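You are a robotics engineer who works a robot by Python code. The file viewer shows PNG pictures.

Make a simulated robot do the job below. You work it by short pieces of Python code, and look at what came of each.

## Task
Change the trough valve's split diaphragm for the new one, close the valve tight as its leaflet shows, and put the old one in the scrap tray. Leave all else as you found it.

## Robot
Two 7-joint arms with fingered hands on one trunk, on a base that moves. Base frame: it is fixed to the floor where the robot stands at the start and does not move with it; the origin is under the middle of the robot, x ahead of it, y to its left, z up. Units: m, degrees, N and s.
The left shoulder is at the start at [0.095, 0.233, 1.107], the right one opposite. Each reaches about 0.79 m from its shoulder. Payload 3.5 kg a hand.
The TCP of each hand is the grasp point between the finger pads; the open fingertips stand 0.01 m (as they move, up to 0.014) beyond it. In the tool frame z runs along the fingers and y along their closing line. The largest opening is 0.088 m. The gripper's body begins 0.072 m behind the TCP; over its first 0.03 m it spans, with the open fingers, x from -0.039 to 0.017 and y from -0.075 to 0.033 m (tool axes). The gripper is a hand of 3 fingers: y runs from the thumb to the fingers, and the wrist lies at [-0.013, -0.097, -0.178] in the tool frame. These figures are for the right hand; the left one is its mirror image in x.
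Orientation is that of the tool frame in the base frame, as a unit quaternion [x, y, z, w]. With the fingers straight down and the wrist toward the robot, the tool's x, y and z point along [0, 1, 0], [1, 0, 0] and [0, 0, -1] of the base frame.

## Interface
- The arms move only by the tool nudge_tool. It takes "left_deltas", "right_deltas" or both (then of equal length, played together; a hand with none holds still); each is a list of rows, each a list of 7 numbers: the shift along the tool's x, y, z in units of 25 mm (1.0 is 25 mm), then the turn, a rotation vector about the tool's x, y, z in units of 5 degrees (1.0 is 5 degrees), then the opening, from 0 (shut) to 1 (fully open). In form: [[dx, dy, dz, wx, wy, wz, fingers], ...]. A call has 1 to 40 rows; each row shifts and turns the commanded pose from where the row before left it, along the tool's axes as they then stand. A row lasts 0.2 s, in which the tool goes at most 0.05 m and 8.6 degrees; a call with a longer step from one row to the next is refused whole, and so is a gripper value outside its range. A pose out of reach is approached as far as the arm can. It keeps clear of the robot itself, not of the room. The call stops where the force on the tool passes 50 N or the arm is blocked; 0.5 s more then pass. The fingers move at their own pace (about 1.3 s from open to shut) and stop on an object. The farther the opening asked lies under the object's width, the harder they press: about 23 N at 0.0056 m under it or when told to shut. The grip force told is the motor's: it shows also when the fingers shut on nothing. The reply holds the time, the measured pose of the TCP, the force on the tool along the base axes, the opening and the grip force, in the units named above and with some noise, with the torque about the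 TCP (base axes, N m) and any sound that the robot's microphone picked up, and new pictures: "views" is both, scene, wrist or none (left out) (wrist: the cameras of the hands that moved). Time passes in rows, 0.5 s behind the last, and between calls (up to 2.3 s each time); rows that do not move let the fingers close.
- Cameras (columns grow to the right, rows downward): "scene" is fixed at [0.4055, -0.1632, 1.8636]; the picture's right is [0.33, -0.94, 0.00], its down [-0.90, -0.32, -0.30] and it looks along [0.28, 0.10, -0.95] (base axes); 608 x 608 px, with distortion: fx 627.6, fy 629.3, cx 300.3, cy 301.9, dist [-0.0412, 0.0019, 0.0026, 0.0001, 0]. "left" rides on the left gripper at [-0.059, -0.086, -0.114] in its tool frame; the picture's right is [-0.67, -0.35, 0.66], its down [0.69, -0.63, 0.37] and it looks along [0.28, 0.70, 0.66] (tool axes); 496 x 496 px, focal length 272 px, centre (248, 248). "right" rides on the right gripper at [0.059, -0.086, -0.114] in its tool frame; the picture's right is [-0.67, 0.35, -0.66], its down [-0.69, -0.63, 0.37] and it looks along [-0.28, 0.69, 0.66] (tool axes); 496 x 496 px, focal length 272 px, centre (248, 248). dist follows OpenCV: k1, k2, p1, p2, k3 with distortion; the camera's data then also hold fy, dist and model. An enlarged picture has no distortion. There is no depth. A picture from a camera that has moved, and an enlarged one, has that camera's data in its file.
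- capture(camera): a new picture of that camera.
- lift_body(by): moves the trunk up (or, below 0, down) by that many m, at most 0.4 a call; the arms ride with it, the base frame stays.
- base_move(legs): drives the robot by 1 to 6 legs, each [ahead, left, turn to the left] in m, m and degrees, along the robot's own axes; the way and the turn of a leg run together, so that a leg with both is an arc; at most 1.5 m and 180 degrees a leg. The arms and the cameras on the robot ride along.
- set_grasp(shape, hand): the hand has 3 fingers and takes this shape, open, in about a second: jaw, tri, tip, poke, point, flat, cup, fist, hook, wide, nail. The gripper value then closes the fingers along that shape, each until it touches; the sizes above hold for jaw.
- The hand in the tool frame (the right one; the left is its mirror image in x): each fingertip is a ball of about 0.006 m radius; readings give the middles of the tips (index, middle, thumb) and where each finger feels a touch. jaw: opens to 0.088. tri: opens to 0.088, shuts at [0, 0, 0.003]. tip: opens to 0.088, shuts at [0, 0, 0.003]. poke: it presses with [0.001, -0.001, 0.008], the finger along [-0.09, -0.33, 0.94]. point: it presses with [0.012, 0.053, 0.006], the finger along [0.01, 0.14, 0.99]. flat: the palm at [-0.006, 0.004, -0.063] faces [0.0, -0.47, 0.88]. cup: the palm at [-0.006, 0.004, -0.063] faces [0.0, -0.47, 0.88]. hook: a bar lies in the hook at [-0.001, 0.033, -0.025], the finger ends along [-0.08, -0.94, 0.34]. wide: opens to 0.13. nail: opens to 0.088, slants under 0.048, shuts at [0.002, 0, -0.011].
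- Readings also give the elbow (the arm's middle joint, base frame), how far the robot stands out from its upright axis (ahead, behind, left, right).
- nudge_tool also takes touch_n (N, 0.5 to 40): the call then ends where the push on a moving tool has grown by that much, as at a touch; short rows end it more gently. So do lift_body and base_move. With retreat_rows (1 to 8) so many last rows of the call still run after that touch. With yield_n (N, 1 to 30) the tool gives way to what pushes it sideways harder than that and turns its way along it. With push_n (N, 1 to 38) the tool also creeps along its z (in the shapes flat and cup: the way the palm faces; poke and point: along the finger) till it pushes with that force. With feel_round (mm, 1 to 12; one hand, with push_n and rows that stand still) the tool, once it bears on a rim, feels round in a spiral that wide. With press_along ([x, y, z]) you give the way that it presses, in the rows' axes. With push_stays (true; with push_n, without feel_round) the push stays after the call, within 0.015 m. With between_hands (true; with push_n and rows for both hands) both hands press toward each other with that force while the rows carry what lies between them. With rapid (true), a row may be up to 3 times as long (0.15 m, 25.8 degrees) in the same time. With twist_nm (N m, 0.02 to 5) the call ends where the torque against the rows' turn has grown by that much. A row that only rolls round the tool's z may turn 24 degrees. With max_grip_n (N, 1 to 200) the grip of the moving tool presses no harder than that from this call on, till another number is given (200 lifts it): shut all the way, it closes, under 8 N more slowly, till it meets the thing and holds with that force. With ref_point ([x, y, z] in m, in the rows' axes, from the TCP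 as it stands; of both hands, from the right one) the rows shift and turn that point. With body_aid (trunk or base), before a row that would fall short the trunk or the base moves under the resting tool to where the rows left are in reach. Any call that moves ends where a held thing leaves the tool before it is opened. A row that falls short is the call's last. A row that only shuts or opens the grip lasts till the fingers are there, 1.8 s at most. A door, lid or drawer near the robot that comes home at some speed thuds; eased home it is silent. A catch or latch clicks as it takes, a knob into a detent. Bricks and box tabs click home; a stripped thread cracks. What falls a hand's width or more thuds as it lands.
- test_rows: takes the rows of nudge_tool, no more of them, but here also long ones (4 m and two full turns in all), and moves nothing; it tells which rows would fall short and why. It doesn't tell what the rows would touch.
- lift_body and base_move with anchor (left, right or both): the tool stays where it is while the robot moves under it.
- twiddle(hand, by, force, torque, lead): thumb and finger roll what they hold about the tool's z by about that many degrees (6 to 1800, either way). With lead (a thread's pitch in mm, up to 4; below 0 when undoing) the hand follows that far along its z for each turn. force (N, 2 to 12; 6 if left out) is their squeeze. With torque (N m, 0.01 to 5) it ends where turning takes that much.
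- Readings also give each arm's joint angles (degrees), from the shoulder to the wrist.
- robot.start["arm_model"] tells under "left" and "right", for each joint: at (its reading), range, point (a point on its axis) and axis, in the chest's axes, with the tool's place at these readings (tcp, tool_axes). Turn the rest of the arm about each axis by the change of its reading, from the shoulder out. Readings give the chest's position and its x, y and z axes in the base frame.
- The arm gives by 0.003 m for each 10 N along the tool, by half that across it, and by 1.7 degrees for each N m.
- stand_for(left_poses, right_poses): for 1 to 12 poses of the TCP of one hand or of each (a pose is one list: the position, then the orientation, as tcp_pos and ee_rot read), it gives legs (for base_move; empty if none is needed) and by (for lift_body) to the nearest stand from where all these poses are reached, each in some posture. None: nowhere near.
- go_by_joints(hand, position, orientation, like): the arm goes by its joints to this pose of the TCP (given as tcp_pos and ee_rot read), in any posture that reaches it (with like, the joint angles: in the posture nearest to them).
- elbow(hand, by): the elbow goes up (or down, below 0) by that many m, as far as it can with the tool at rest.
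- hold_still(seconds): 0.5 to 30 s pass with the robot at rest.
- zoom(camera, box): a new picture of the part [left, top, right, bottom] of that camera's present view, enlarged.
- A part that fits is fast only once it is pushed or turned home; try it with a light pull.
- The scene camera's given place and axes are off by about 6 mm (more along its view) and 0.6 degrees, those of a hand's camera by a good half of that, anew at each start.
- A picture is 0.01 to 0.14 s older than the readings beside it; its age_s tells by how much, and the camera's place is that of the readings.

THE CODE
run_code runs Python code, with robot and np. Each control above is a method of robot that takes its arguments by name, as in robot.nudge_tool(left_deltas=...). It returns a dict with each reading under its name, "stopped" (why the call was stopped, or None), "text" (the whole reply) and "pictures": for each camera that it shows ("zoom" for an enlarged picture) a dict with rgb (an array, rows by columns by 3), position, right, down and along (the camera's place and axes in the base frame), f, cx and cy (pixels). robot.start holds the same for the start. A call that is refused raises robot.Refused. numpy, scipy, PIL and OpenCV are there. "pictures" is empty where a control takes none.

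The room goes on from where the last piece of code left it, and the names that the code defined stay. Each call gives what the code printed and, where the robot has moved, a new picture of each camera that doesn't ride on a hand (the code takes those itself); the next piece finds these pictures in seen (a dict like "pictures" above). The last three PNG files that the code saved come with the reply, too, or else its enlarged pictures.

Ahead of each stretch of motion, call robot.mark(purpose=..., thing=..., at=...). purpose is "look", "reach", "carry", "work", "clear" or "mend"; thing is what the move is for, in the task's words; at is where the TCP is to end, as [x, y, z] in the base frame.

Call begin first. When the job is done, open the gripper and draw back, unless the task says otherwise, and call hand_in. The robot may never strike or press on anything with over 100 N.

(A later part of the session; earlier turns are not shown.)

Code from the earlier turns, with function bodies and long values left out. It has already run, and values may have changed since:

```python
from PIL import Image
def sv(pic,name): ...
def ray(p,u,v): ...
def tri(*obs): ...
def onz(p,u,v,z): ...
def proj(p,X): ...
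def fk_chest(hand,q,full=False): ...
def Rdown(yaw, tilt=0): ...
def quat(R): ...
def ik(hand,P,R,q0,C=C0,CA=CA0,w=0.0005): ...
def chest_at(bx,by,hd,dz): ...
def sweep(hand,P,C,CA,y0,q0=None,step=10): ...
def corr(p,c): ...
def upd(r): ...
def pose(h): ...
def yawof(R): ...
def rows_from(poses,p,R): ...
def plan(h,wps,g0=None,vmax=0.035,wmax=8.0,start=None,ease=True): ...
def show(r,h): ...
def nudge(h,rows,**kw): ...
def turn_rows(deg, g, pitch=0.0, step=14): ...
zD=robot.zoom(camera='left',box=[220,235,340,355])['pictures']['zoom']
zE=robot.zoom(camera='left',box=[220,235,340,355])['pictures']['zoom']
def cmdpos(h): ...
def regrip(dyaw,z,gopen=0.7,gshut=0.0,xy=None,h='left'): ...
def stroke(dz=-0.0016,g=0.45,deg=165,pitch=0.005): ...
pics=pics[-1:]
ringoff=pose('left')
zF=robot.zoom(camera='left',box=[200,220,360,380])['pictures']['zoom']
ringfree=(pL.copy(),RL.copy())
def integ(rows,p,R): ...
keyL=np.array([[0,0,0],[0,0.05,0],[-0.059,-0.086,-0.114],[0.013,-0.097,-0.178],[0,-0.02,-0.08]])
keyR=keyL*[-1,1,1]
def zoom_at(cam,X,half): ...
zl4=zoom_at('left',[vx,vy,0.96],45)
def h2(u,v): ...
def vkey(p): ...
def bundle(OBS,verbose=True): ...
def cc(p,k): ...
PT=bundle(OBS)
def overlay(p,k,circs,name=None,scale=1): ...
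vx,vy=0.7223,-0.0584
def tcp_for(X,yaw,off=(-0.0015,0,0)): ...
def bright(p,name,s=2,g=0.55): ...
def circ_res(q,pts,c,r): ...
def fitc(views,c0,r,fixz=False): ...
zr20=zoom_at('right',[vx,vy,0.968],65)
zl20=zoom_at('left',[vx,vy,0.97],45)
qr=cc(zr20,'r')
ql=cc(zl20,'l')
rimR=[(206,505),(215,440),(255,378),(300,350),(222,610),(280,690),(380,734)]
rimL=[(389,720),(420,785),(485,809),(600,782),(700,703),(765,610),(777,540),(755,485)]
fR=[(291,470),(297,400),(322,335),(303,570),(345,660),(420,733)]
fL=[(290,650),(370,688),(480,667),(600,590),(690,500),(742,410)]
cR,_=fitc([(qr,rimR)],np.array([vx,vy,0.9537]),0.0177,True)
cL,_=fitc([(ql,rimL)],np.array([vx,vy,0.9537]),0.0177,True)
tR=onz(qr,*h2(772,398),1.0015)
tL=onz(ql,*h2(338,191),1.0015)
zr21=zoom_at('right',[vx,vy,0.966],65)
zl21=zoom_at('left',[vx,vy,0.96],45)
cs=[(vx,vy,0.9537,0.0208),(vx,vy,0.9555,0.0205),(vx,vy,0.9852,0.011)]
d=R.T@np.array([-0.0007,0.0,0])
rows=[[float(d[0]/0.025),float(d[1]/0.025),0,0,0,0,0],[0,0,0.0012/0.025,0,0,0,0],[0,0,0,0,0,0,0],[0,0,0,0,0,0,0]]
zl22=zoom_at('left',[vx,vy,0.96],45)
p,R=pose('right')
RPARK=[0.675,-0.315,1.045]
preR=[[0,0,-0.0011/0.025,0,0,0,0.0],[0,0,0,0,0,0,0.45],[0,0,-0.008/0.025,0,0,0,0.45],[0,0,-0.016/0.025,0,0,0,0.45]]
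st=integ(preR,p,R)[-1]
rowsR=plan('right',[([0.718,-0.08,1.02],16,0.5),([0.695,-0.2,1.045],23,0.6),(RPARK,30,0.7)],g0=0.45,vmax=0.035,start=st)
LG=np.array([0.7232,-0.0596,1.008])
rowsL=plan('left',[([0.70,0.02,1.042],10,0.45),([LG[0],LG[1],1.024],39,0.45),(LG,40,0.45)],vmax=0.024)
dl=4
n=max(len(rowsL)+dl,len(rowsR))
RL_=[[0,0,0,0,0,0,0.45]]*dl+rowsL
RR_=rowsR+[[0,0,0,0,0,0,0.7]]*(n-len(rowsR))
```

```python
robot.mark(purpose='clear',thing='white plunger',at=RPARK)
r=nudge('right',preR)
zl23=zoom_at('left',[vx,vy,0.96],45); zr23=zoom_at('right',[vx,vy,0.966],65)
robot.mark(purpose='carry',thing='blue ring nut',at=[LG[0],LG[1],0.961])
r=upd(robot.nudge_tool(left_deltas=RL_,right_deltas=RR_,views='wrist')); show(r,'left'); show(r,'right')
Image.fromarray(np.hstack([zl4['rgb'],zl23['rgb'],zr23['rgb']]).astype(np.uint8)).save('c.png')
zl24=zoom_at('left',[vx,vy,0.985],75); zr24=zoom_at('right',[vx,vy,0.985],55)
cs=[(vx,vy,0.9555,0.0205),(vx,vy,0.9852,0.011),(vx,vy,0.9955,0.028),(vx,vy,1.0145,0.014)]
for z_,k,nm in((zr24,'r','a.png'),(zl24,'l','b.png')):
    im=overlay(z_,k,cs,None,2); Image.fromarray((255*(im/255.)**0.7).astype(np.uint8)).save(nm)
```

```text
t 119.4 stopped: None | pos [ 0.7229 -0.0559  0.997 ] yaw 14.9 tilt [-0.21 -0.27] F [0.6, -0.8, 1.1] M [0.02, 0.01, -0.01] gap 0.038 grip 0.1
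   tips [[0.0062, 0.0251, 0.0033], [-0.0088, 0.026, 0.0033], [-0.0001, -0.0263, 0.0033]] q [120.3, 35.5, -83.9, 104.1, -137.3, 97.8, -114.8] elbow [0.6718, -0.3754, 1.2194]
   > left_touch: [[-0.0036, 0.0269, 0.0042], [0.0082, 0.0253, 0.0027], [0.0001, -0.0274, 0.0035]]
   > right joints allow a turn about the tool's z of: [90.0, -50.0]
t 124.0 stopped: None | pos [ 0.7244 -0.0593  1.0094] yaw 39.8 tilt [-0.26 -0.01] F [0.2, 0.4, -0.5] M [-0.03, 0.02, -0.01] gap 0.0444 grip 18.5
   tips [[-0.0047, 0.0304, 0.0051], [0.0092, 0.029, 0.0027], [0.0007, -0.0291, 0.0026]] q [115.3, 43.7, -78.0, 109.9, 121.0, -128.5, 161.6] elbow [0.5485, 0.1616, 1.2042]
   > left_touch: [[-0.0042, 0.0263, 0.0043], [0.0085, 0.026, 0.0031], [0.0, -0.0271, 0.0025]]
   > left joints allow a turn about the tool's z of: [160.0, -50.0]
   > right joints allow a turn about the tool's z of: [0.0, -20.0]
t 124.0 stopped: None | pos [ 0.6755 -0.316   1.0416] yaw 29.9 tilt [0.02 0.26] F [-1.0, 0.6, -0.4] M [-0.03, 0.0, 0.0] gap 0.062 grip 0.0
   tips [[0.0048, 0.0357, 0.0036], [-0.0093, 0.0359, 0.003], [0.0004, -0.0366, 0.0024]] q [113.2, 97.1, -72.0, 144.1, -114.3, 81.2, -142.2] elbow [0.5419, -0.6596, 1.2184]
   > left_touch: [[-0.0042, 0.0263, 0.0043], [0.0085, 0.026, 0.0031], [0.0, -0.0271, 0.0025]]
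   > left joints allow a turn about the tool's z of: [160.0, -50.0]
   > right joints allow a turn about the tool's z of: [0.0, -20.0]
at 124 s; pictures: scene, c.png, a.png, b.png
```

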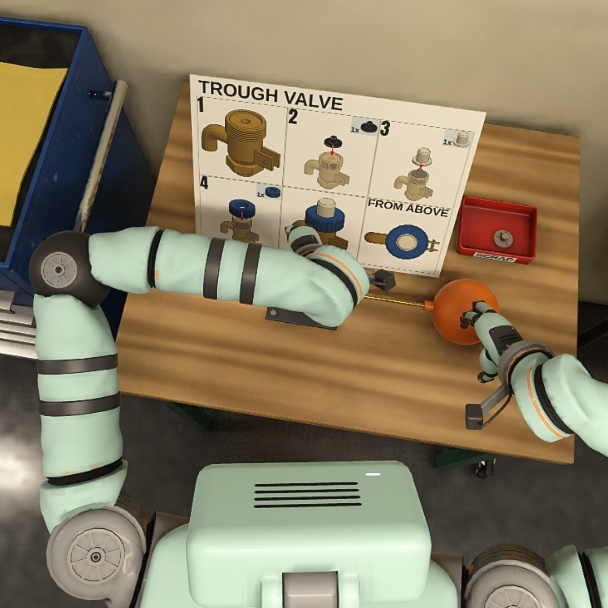

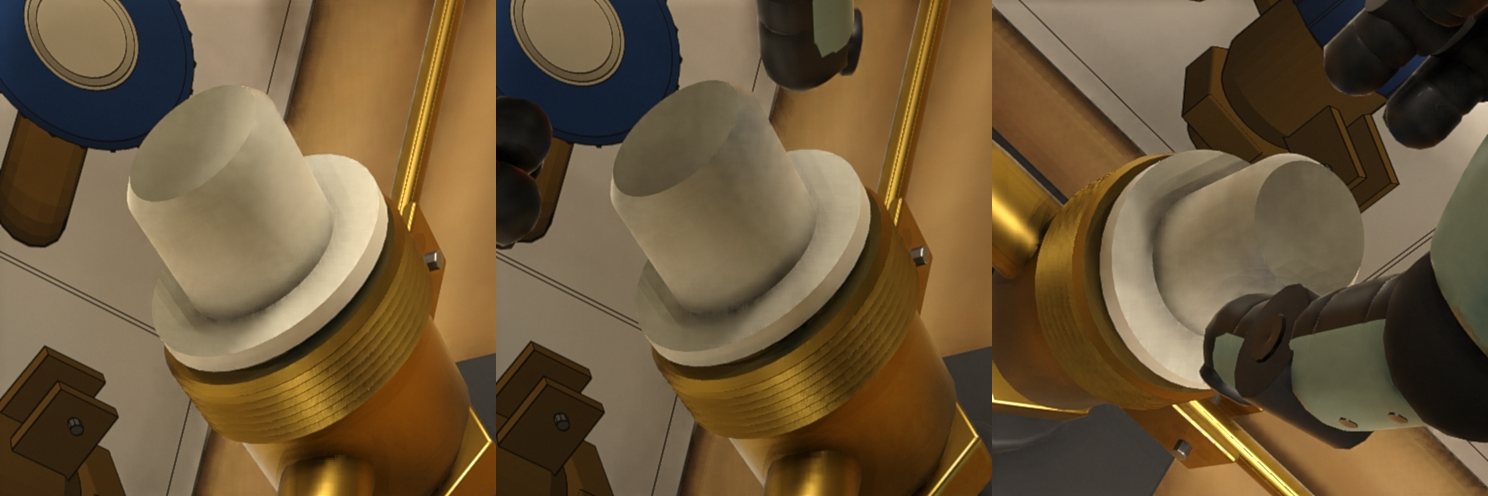

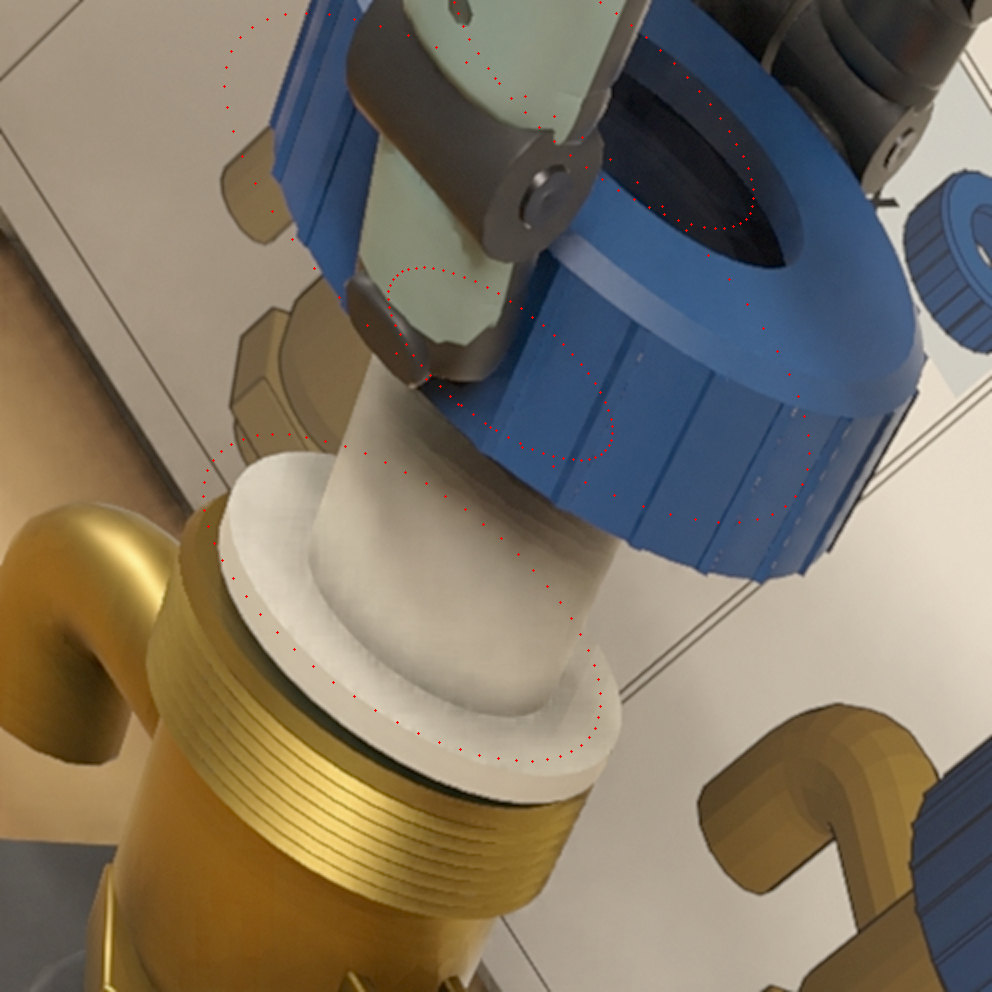

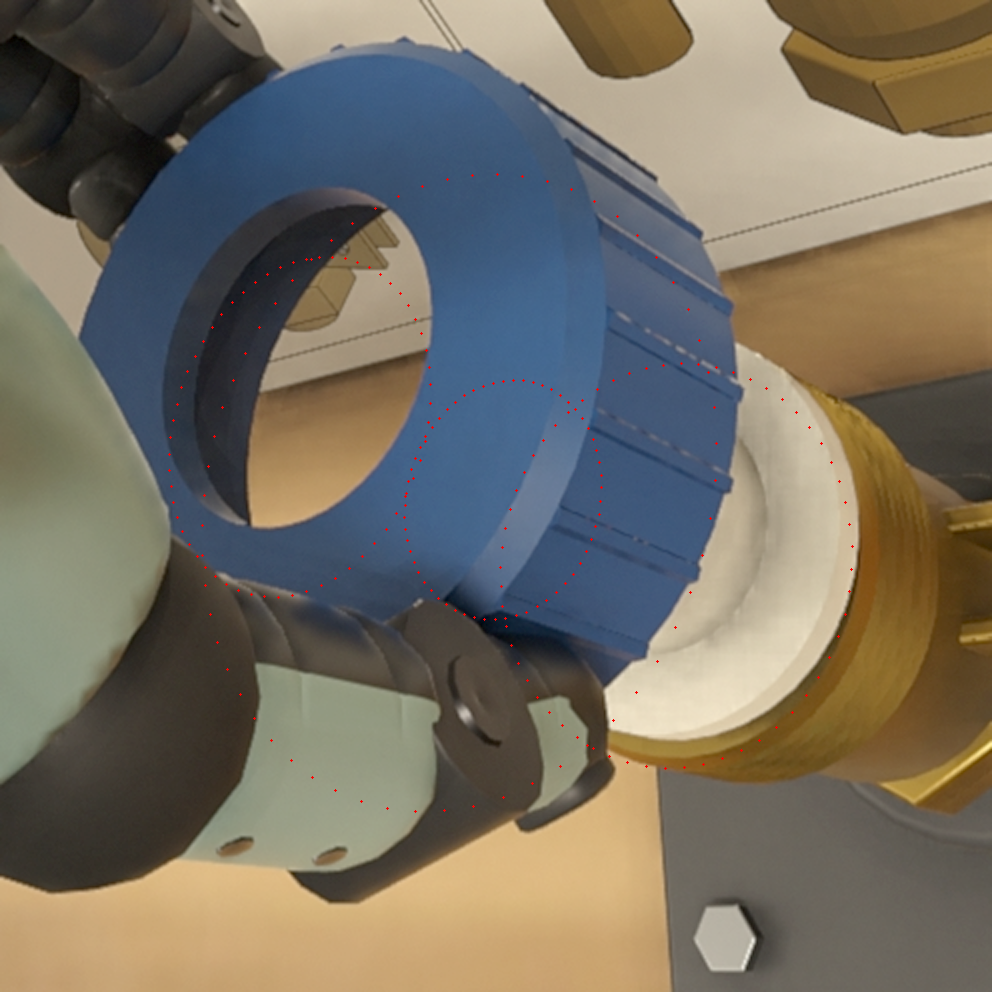

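```python
r=upd(robot.hold_still(seconds=0.5)); print(r['text'])
zl25=zoom_at('left',[vx,vy,0.985],75); zr25=zoom_at('right',[vx,vy,0.988],55)
cs=[(vx,vy,0.9555,0.0205),(vx,vy,0.9852,0.011),(vx,vy,0.9975,0.028),(vx,vy,1.0165,0.014)]
for z_,k,nm in((zr25,'r','a.png'),(zl25,'l','b.png')):
    im=overlay(z_,k,cs,None,2); Image.fromarray((255*(im/255.)**0.7).astype(np.uint8)).save(nm)
print({k:v for k,v in zl25.items() if k!='rgb'},{k:v for k,v in zr25.items() if k!='rgb'})
rr=robot.capture(camera='right')['pictures']['right']; ll=robot.capture(camera='left')['pictures']['left']
cs=[(PT[n][0],PT[n][1],PT[n][2],0.005) for n in('bnl','bnr','bfl','bfr')]
Image.fromarray(np.hstack([overlay(ll,'l',cs,None,1),overlay(rr,'r',cs,None,1)])).save('c.png')
```

```text
time_s: 124.5
left_tcp_pos: [0.7253, -0.0598, 1.0086]
left_ee_rot: [0.424, 0.906, -0.001, -0.002]
left_contact_force: [0.0, 0.2, -0.2]
left_mean force: [0.32, -0.01, -0.33]
left_moment: [-0.01, 0.0, -0.03]
left_finger_gap: 0.0444
left_gripper_force: 19.0
left_shape: jaw
left_fingertips: [[-0.0047, 0.0304, 0.0051], [0.0092, 0.029, 0.0027], [0.0007, -0.0291, 0.0026]]
left_touch: [[-0.0039, 0.0266, 0.0043], [0.0084, 0.0261, 0.0027], [-0.0005, -0.0264, 0.0032]]
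left_joint angles: [115.2, 43.6, -78.0, 109.9, 120.9, -128.5, 161.6]
left_elbow: [0.5546, 0.1611, 1.2019]
right_tcp_pos: [0.6755, -0.316, 1.0416]
right_ee_rot: [0.501, 0.866, 0.002, 0.0]
right_contact_force: [0.1, 0.1, -0.6]
right_mean force: [-0.3, -0.15, 0.2]
right_moment: [0.01, 0.0, 0.01]
right_finger_gap: 0.062
right_gripper_force: 0.1
right_shape: jaw
right_fingertips: [[0.0048, 0.0357, 0.0036], [-0.0093, 0.0359, 0.003], [0.0004, -0.0366, 0.0024]]
right_joint angles: [113.2, 97.1, -72.0, 144.1, -114.3, 81.1, -142.2]
right_elbow: [0.5419, -0.6596, 1.2184]
trunk travel left (down, up): [-0.173, 0.282]
robot x, y, heading: [0.2492, -0.2128, 12.3]
stands out: [0.546, 0.25, 0.351, 0.566]
chest position: [0.2854, -0.2037, 1.0913]
chest axes: [[0.9549, 0.2069, -0.2129], [-0.2115, 0.9774, 0.0009], [0.2082, 0.0442, 0.9771]]
{'position': array([ 0.6979, -0.1588,  1.122 ]), 'right': array([ 0.1598, -0.7397, -0.6537]), 'down': array([-0.9228,  0.1231, -0.3649]), 'along': array([ 0.3504,  0.6616, -0.6629]), 'f': 900.3, 'cx': 148.8, 'cy': 36.4, 'age_s': 0.039} {'position': array([ 0.5726, -0.3063,  1.1541]), 'right': array([ 0.6362, -0.4071,  0.6554]), 'down': array([-0.202 , -0.9077, -0.3678]), 'along': array([ 0.7446,  0.1015, -0.6597]), 'f': 1227.7, 'cx': 820.7, 'cy': 1118.3, 'age_s': 0.04}
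at 125 s; pictures: scene, a.png, b.png, c.png
```

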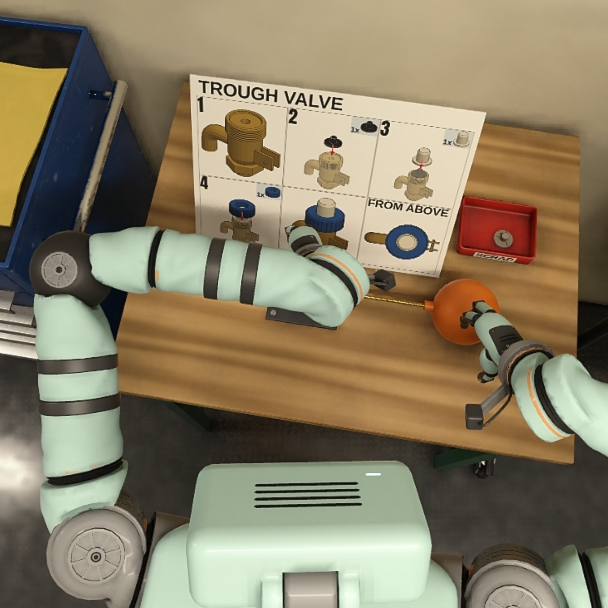

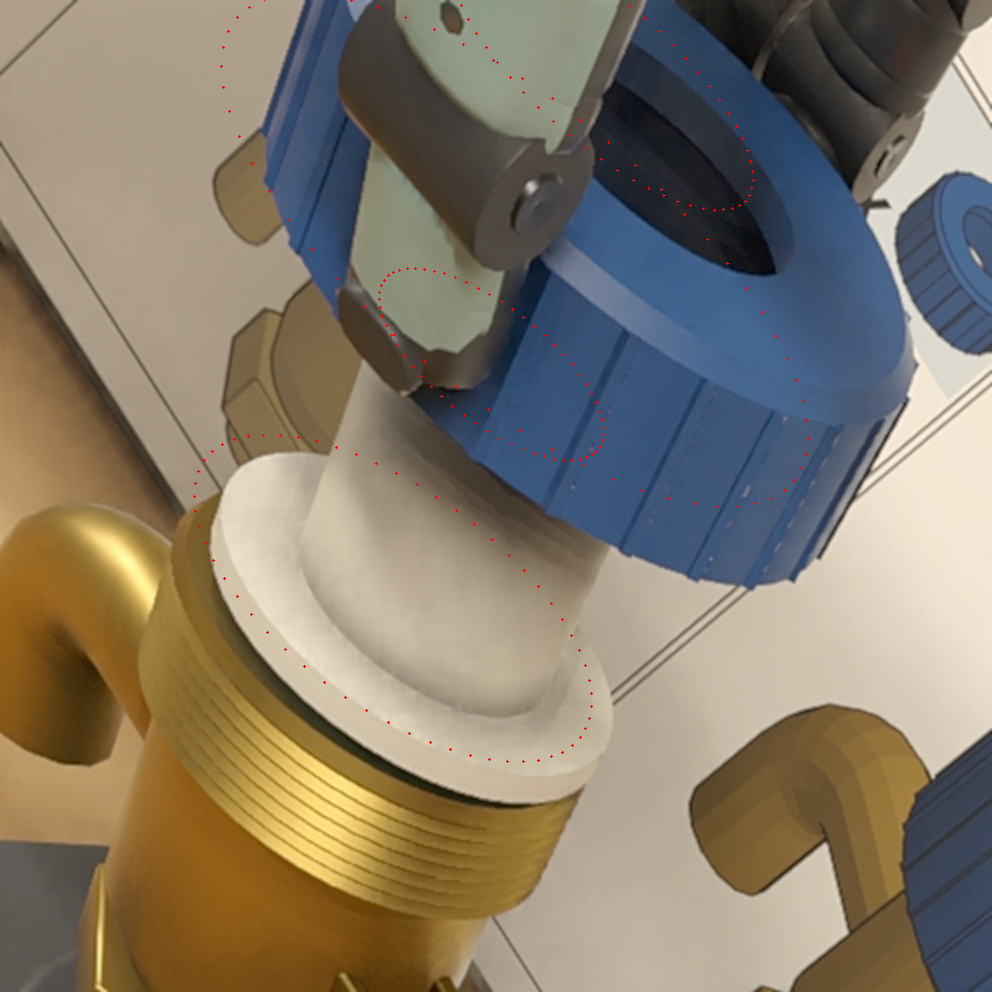

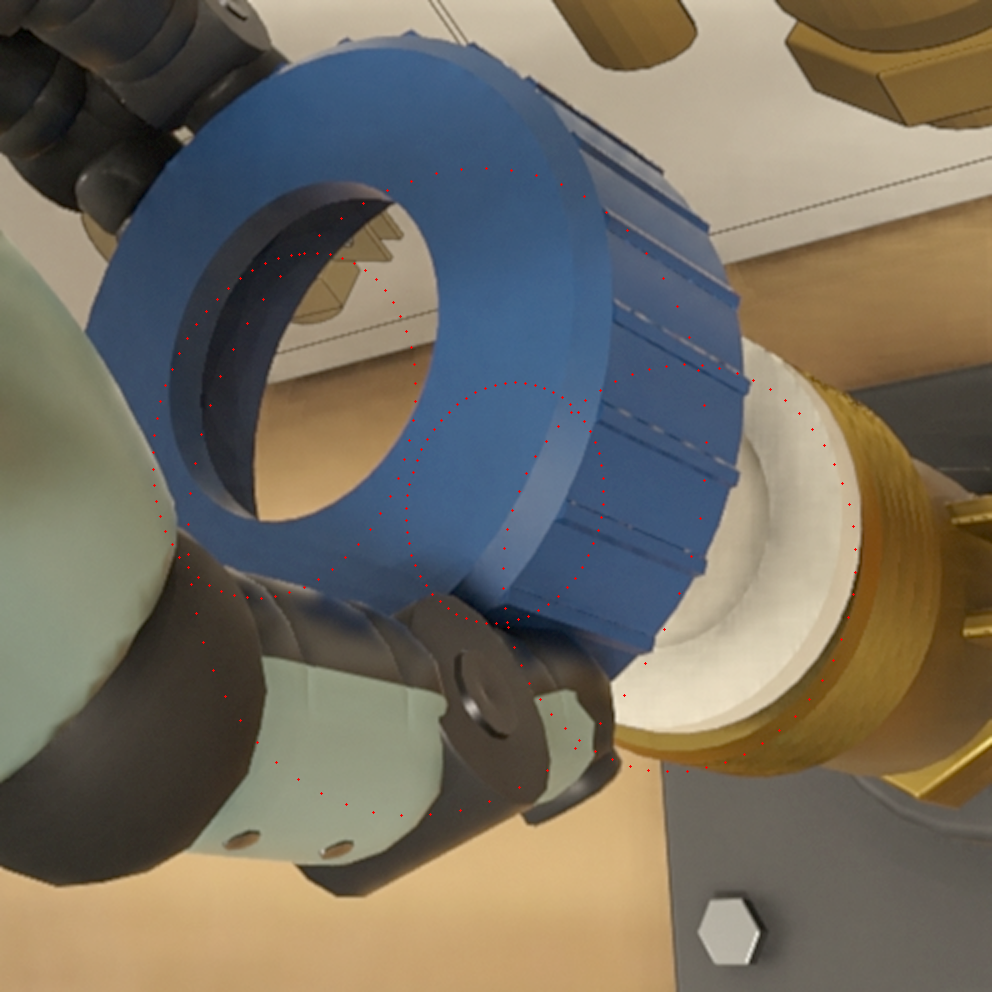

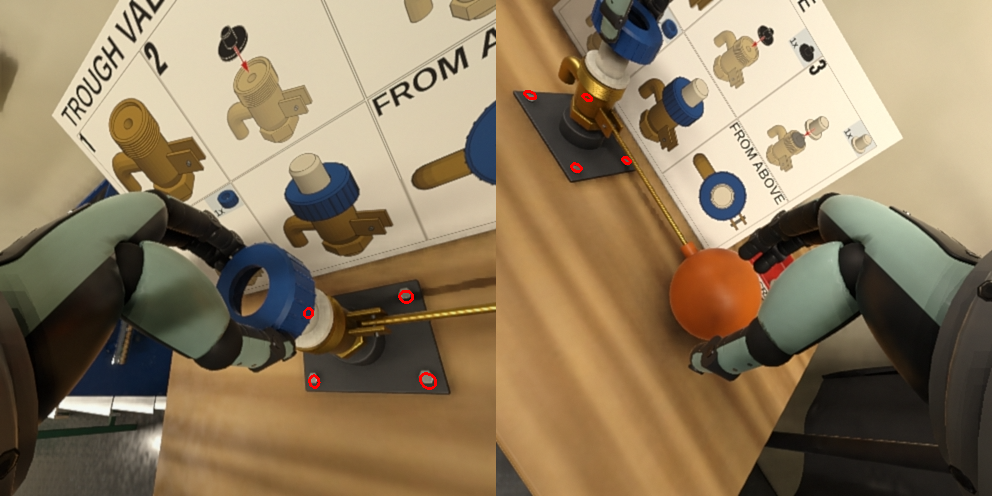

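```python
qr=cc(zr25,'r');ql=cc(zl25,'l')
fL=[(615,722),(680,733),(760,710),(830,640),(860,540),(845,440),(800,372)]
fR=[(213,560),(250,630),(340,720),(450,785),(530,802),(590,780)]
bL=[(650,763),(760,776),(850,745),(915,670),(941,570),(915,460)]
bR=[(140,680),(180,765),(270,850),(380,905),(470,917),(530,890)]
hL=[(170,385),(200,272),(270,203),(345,181),(410,210),(439,300),(415,410),(350,490),(270,521),(200,490)]
hR=[(630,35),(700,95),(770,180),(793,240),(775,274),(720,268),(650,232),(595,185)]
oR=[(266,190),(293,247),(410,400),(480,465),(550,517),(630,555),(700,579),(750,586),(795,578)]
oL=[(660,170),(708,228),(738,298),(747,385),(737,480),(704,572),(654,646)]
for nm,L_,R_,z,rad in(('flange',fL,fR,0.9555,0.0205),('body',bL,bR,0.9425,0.0225),('hole',hL,hR,1.016,0.0142),('ringbot',oL,oR,0.997,0.028)):
    c,res=fitc([(ql,L_),(qr,R_)],np.array([vx,vy,z]),rad); print(nm,c,res)
    cl,_=fitc([(ql,L_)],np.array([vx,vy,z]),rad,True); cr,_=fitc([(qr,R_)],np.array([vx,vy,z]),rad,True); print('    at z',z,cl[:2],cr[:2])
print(pose('left')[0])
```

```text
flange [ 0.7267 -0.0561  0.949 ] [ 0.94  0.31 -0.11 -0.33 -0.49 -0.19  0.42  0.27 -0.22 -0.34  0.37  0.59  0.6 ]
    at z 0.9555 [ 0.7259 -0.0588] [ 0.7223 -0.0636]
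body [ 0.7255 -0.0537  0.9297] [ 2.31 -0.32 -0.54 -0.45  0.02  0.65 -0.77 -0.09  0.4   0.41  0.26  0.26]
    at z 0.9425 [ 0.7246 -0.0589] [ 0.7176 -0.067 ]
hole [ 0.7303 -0.0544  1.0106] [ 1.67  1.7   0.59  0.4   0.66  0.32  0.29  0.38  0.99  1.67  0.71 -0.03  0.17  0.65  1.13  1.16  1.2   0.49]
    at z 1.016 [ 0.7286 -0.0588] [ 0.7244 -0.0642]
ringbot [ 0.7294 -0.0572  0.9891] [ 0.24  0.02 -0.05 -0.34 -0.2   0.06  0.26  0.66 -0.15 -0.52 -0.03  0.46 -0.15 -0.04  0.15  0.33]
    at z 0.997 [ 0.7273 -0.0613] [ 0.7227 -0.0677]
[ 0.7253 -0.0598  1.0086]
at 125 s; pictures: none, as the robot has not moved
```

```python
qF=cc(zF,'l')
print('bolt then',onz(qF,289,477,0.859),'now',onz(ql,*h2(729,931),0.859),'map',PT['bnl'])
print('pin then',onz(qF,484,316,0.92),onz(qF,477,256,0.92))
# ring in the tool frame, then and now
def in_tool(X,pp): return pp[1].T@(X-pp[0])
hF=[(2*u+0.5,2*v+0.5) for u,v in [(186,148),(204,172),(210,205),(200,247),(170,282),(132,297)]]
c,res=fitc([(qF,hF)],np.array([vx,vy,ringfree[0][2]+0.0074]),0.0142,True); print('hole then',c,res,in_tool(c,ringfree))
c,res=fitc([(ql,hL)],np.array([vx,vy,1.016]),0.0142,True); print('hole now',c,res,in_tool(c,pose('left')))
for nm,z_ in(('zD',zD),('zE',zE)): print(nm,z_['position'])
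z26=robot.zoom(camera='left',box=[290,270,450,430])['pictures']['zoom']; overlay(z26,'l',[(PT[n][0],PT[n][1],PT[n][2],0.005) for n in('bnl','bnr','bfr')],'a.png',2)
overlay(zF,'l',[(PT[n][0],PT[n][1],PT[n][2],0.005) for n in('bnl','bnr','bfr')]+[(vx,vy,0.9852,0.011),(vx,vy,0.9425,0.0225)],'b.png',2)
```

```text
bolt then [ 0.6818 -0.0183  0.859 ] now [ 0.6838 -0.016   0.859 ] map [ 0.681  -0.0171  0.8593]
pin then [ 0.7199 -0.0963  0.92  ] [ 0.7313 -0.0946  0.92  ]
hole then [ 0.7243 -0.0595  0.9772] [-0.27 -0.16  0.17  0.3  -0.29 -0.18] [ 0.0003  0.0014 -0.0074]
hole now [ 0.7286 -0.0588  1.016 ] [ 0.22  0.42 -0.25 -0.02  0.51  0.3   0.13 -0.11  0.07  0.38] [-0.0013  0.0031 -0.0074]
zD [ 0.6957 -0.1584  1.07  ]
zE [ 0.6938 -0.1596  1.0694]
at 125 s; pictures: a.png, b.png
```

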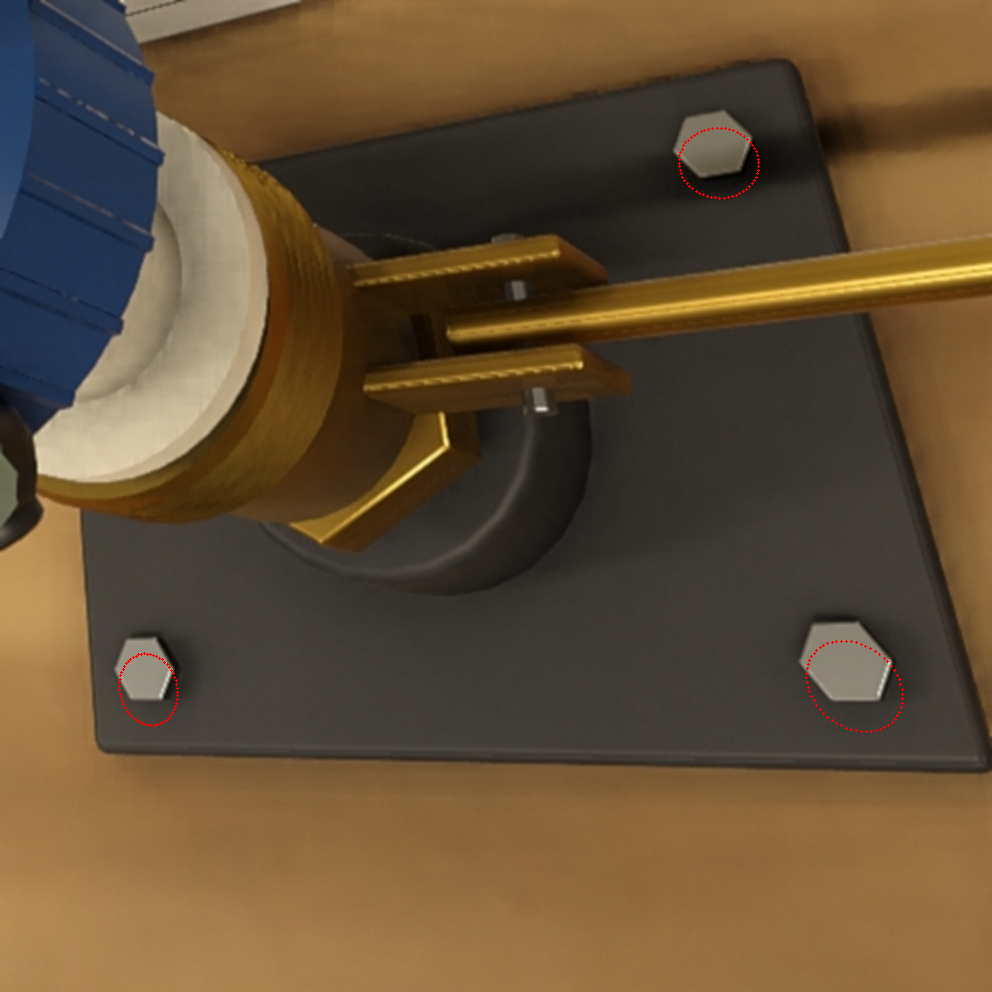

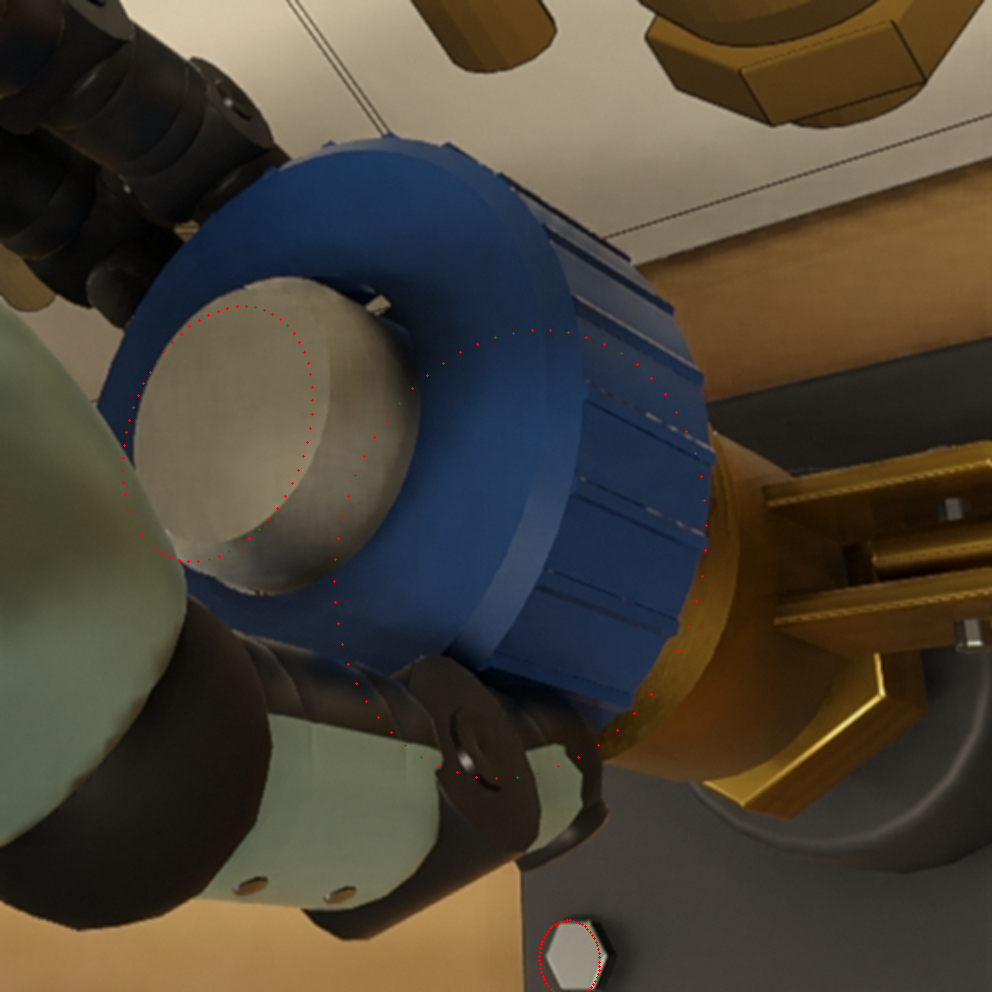

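```python
p,R=pose('left')
D=np.array([-0.0026,0.0009,-0.025])
rows=[[float(x) for x in (R.T@(D*np.array([a,a,b])))/0.025]+[0,0,0,0.45] for a,b in((0.5,0.25),(0.35,0.35),(0.15,0.25),(0,0.15))]
r=nudge('left',rows)
zl27=zoom_at('left',[vx,vy,0.98],70); zr27=zoom_at('right',[vx,vy,0.972],55)
bright(zl27,'a.png',2,0.7); bright(zr27,'b.png',2,0.7)
```

```text
t 125.7 stopped: None | pos [ 0.7214 -0.059   0.9838] yaw 39.8 tilt [-0.26 -0.01] F [0.4, -0.6, 0.8] M [0.0, -0.02, 0.03] gap 0.0444 grip 19.1
   tips [[-0.0047, 0.0304, 0.0051], [0.0092, 0.029, 0.0027], [0.0007, -0.0291, 0.0026]] q [112.7, 43.3, -79.4, 111.8, 117.3, -126.9, 162.8] elbow [0.5542, 0.1659, 1.1901]
   > left_touch: [[-0.0041, 0.0275, 0.0041], [0.0077, 0.0261, 0.0034], [0.0003, -0.0276, 0.0025]]
   > left joints allow a turn about the tool's z of: [170.0, -50.0]
at 126 s; pictures: scene, a.png, b.png
```

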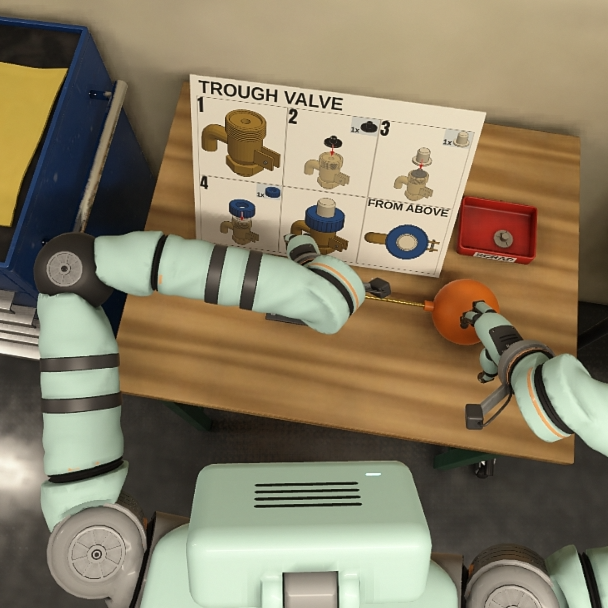

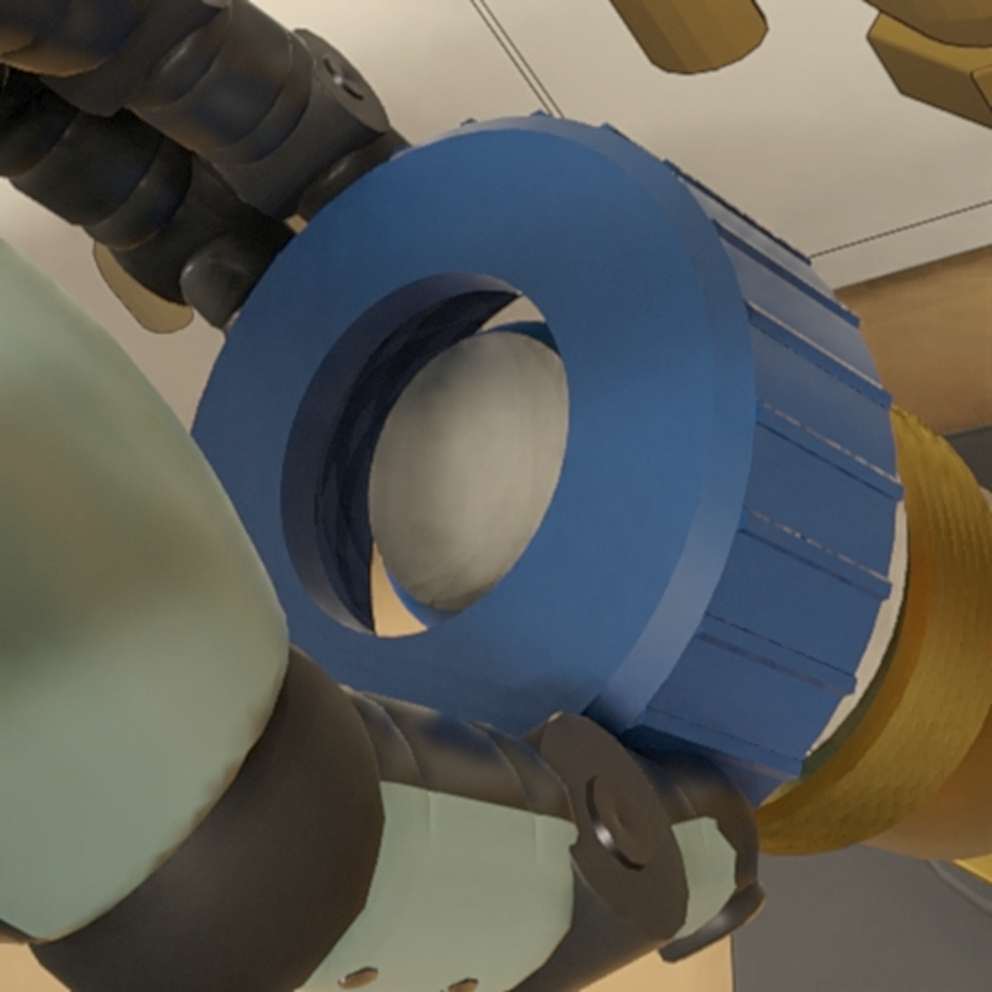

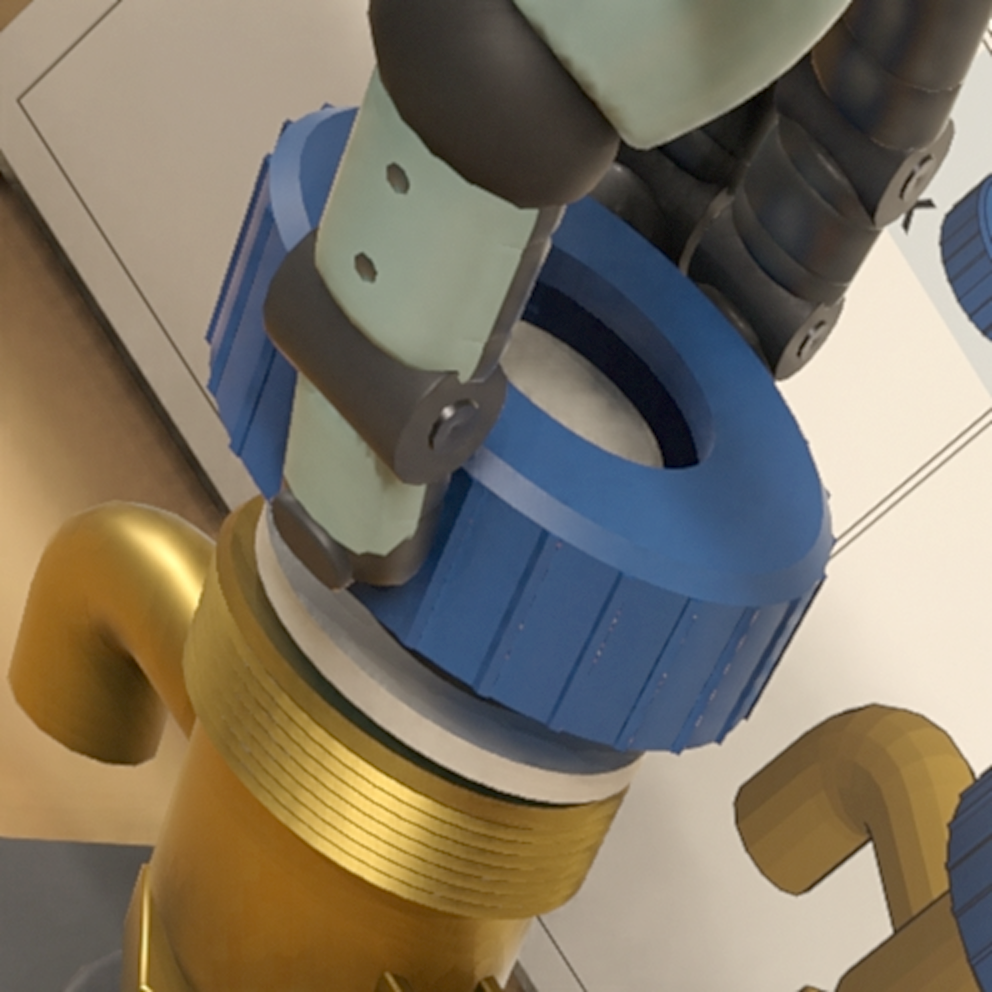

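```python
ql=cc(zl27,'l');qr=cc(zr27,'r')
h_=[(281,490),(310,375),(385,297),(465,272),(535,303),(569,400),(545,510),(480,600),(390,637),(315,600)]
pt_=[(369,485),(390,410),(440,354),(500,332),(550,346),(385,565),(435,610)]
b_=[(765,848),(820,855),(900,818),(965,735),(990,660)]
for nm,pts,z,rad in(('hole',h_,0.9912,0.0142),('ptop',pt_,0.9852,0.011),('body',b_,0.9425,0.0225)):
    c,res=fitc([(ql,pts)],np.array([vx,vy,z]),rad,True); print('L',nm,c,res)
hR_=[(555,240),(630,297),(695,375),(713,440),(697,465),(640,463),(570,428),(510,378)]
pR_=[(525,322),(590,363),(645,420),(663,460)]
fR_=[(258,560),(295,632),(385,720),(495,785),(575,803),(620,792)]
for nm,pts,z,rad in(('hole',hR_,0.9912,0.0142),('ptop',pR_,0.9852,0.011),('flange',fR_,0.9555,0.0205)):
    c,res=fitc([(qr,pts)],np.array([vx,vy,z]),rad,True); print('R',nm,c,res)
```

```text
L hole [ 0.7238 -0.0586  0.9912] [ 0.19  0.4  -0.25 -0.09  0.32  0.3  -0.01 -0.01  0.08  0.06]
L ptop [ 0.7238 -0.0593  0.9852] [ 0.01  0.16 -0.06  0.    0.23 -0.06  0.26]
L body [ 0.7226 -0.0603  0.9425] [-0.67  0.37  0.5   0.02 -0.4 ]
R hole [ 0.7228 -0.0617  0.9912] [ 0.17 -0.42 -0.48 -0.16  0.31  0.3  -0.13 -0.81]
R ptop [ 0.7221 -0.0638  0.9852] [ 0.04 -0.1   0.1  -0.04]
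R flange [ 0.7223 -0.0637  0.9555] [ 0.17 -0.01 -0.31  0.15  0.22 -0.13]
at 126 s; pictures: none, as the robot has not moved
```

```python
p,R=pose('left')
rows=[[0,0,0.003/0.025,0,0,0,0.45]]*4
d=R.T@np.array([-0.0003,-0.00015,-0.002])/0.025
rows+=[[float(x) for x in d]+[0,0,0,0.45]]*2+[[0,0,0.0015/0.025,0,0,0,0.45]]*8
r=nudge('left',rows,touch_n=4)
zl28=robot.zoom(camera='left',box=[220,235,340,355])['pictures']['zoom']; zr28=zoom_at('right',[vx,vy,0.958],50)
Image.fromarray(np.hstack([pics[-1]['rgb'],zl28['rgb']]).astype(np.uint8)).save('a.png'); bright(zr28,'b.png',2,0.7)
```

```text
t 128.9 stopped: stopped in row 14 (left hand): the force on the tool changed by as much as was asked; the commanded pose now lies on the row's line, as far along as the tool got | pos [ 0.7212 -0.0572  0.9589] yaw 39.8 tilt [-0.15 -0.06] F [-0.1, 2.8, 0.2] M [0.06, -0.04, -0.03] gap 0.0435 grip 21.0
   tips [[-0.0053, 0.0302, 0.0027], [0.0092, 0.029, 0.0027], [0.0008, -0.0303, 0.0028]] q [108.8, 42.0, -80.1, 112.4, 113.1, -126.4, 163.7] elbow [0.5611, 0.1646, 1.1744]
   > left_touch: [[-0.0042, 0.0269, 0.003], [0.0082, 0.0261, 0.0033], [0.0005, -0.0261, 0.0027]]
   > left joints allow a turn about the tool's z of: [170.0, -50.0]
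   > stopped in row 14 (left hand): the force on the tool changed by as much as was asked; the commanded pose now lies on the row's line, as far along as the tool got
at 129 s; pictures: scene, a.png, b.png
```

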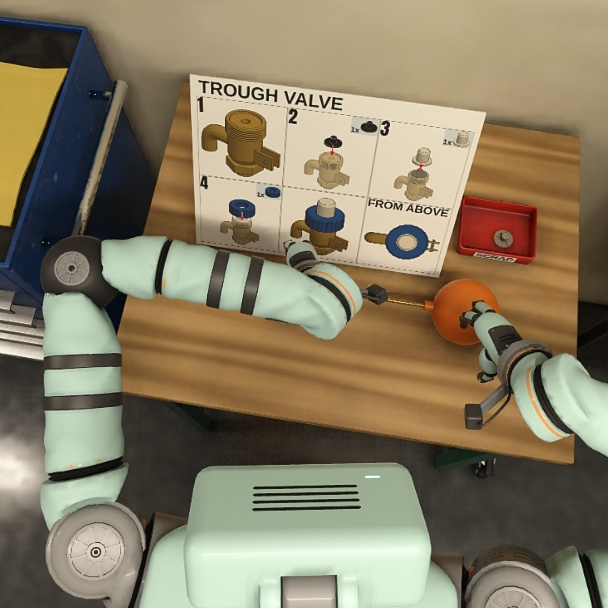

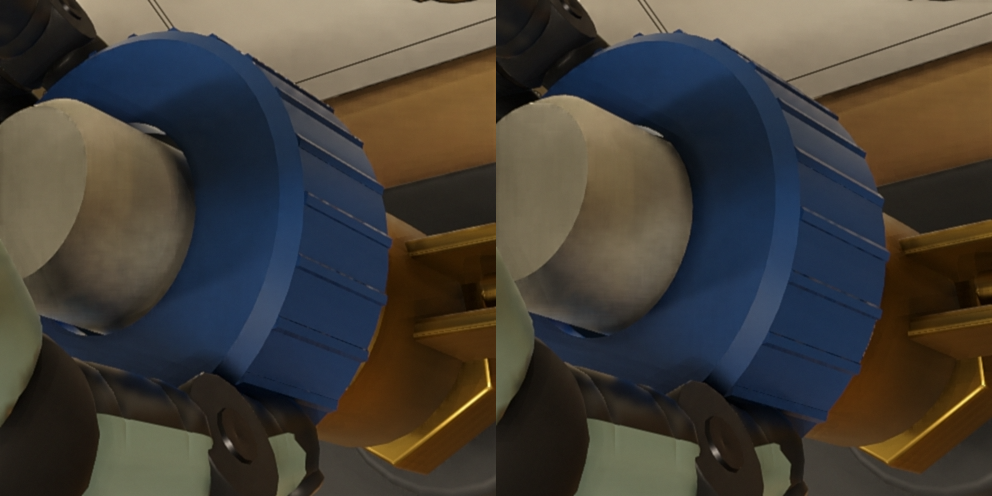

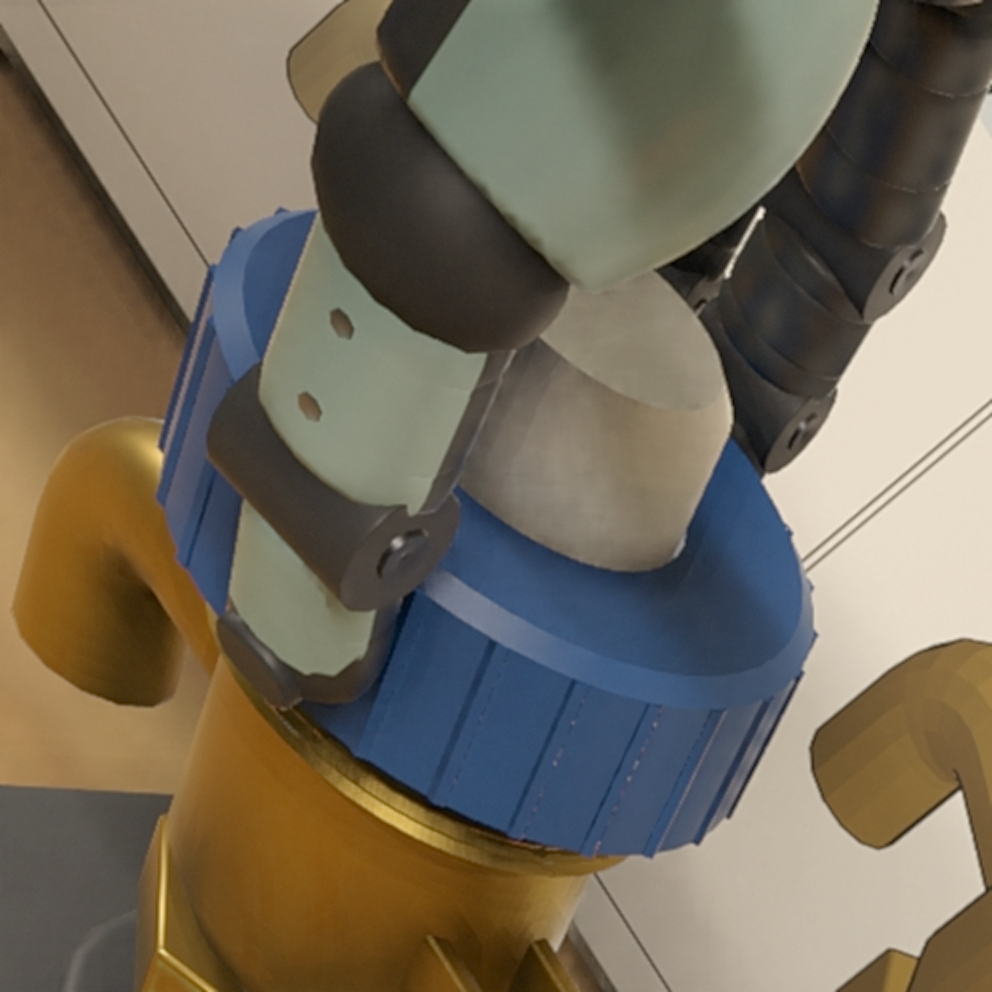

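```python
robot.mark(purpose='work',thing='blue ring nut',at=[0.7222,-0.058,0.955])
p,R=pose('left')
d=R.T@np.array([0.0003,0.0002,-0.001])/0.025
rows=[[float(x) for x in d]+[0,0,0,0.45]]+turn_rows(-165,0.45,0.002,step=13)+[[0,0,0,0,0,0,0.45]]*2
r=nudge('left',rows,twist_nm=0.35)
back=165
zl29=robot.zoom(camera='left',box=[220,235,340,355])['pictures']['zoom']; zr29=zoom_at('right',[vx,vy,0.958],50)
Image.fromarray(np.hstack([zl28['rgb'],zl29['rgb'],zr28['rgb'],zr29['rgb']]).astype(np.uint8)).save('a.png')
```

```text
t 132.4 stopped: None | pos [ 0.724  -0.0596  0.9581] yaw -124.7 tilt [-0.14 -0.08] F [6.1, -1.9, 3.3] M [-0.01, 0.01, 0.02] gap 0.0441 grip 17.8
   tips [[-0.0047, 0.0284, 0.0031], [0.0098, 0.0275, 0.0024], [-0.0009, -0.0311, 0.0022]] q [85.1, 35.6, -46.7, 77.3, 156.0, -125.3, -29.8] elbow [0.5602, 0.1718, 1.055]
   > left_mean force: [6.3, -0.52, 3.07]
   > left_touch: [[-0.0048, 0.0259, 0.003], [0.0077, 0.0249, 0.0028], [0.0002, -0.028, 0.0023]]
   > right_mean force: [-0.06, 0.41, 0.2]
   > left joints allow a turn about the tool's z of: [10.0, -220.0]
at 132 s; pictures: scene, a.png
```

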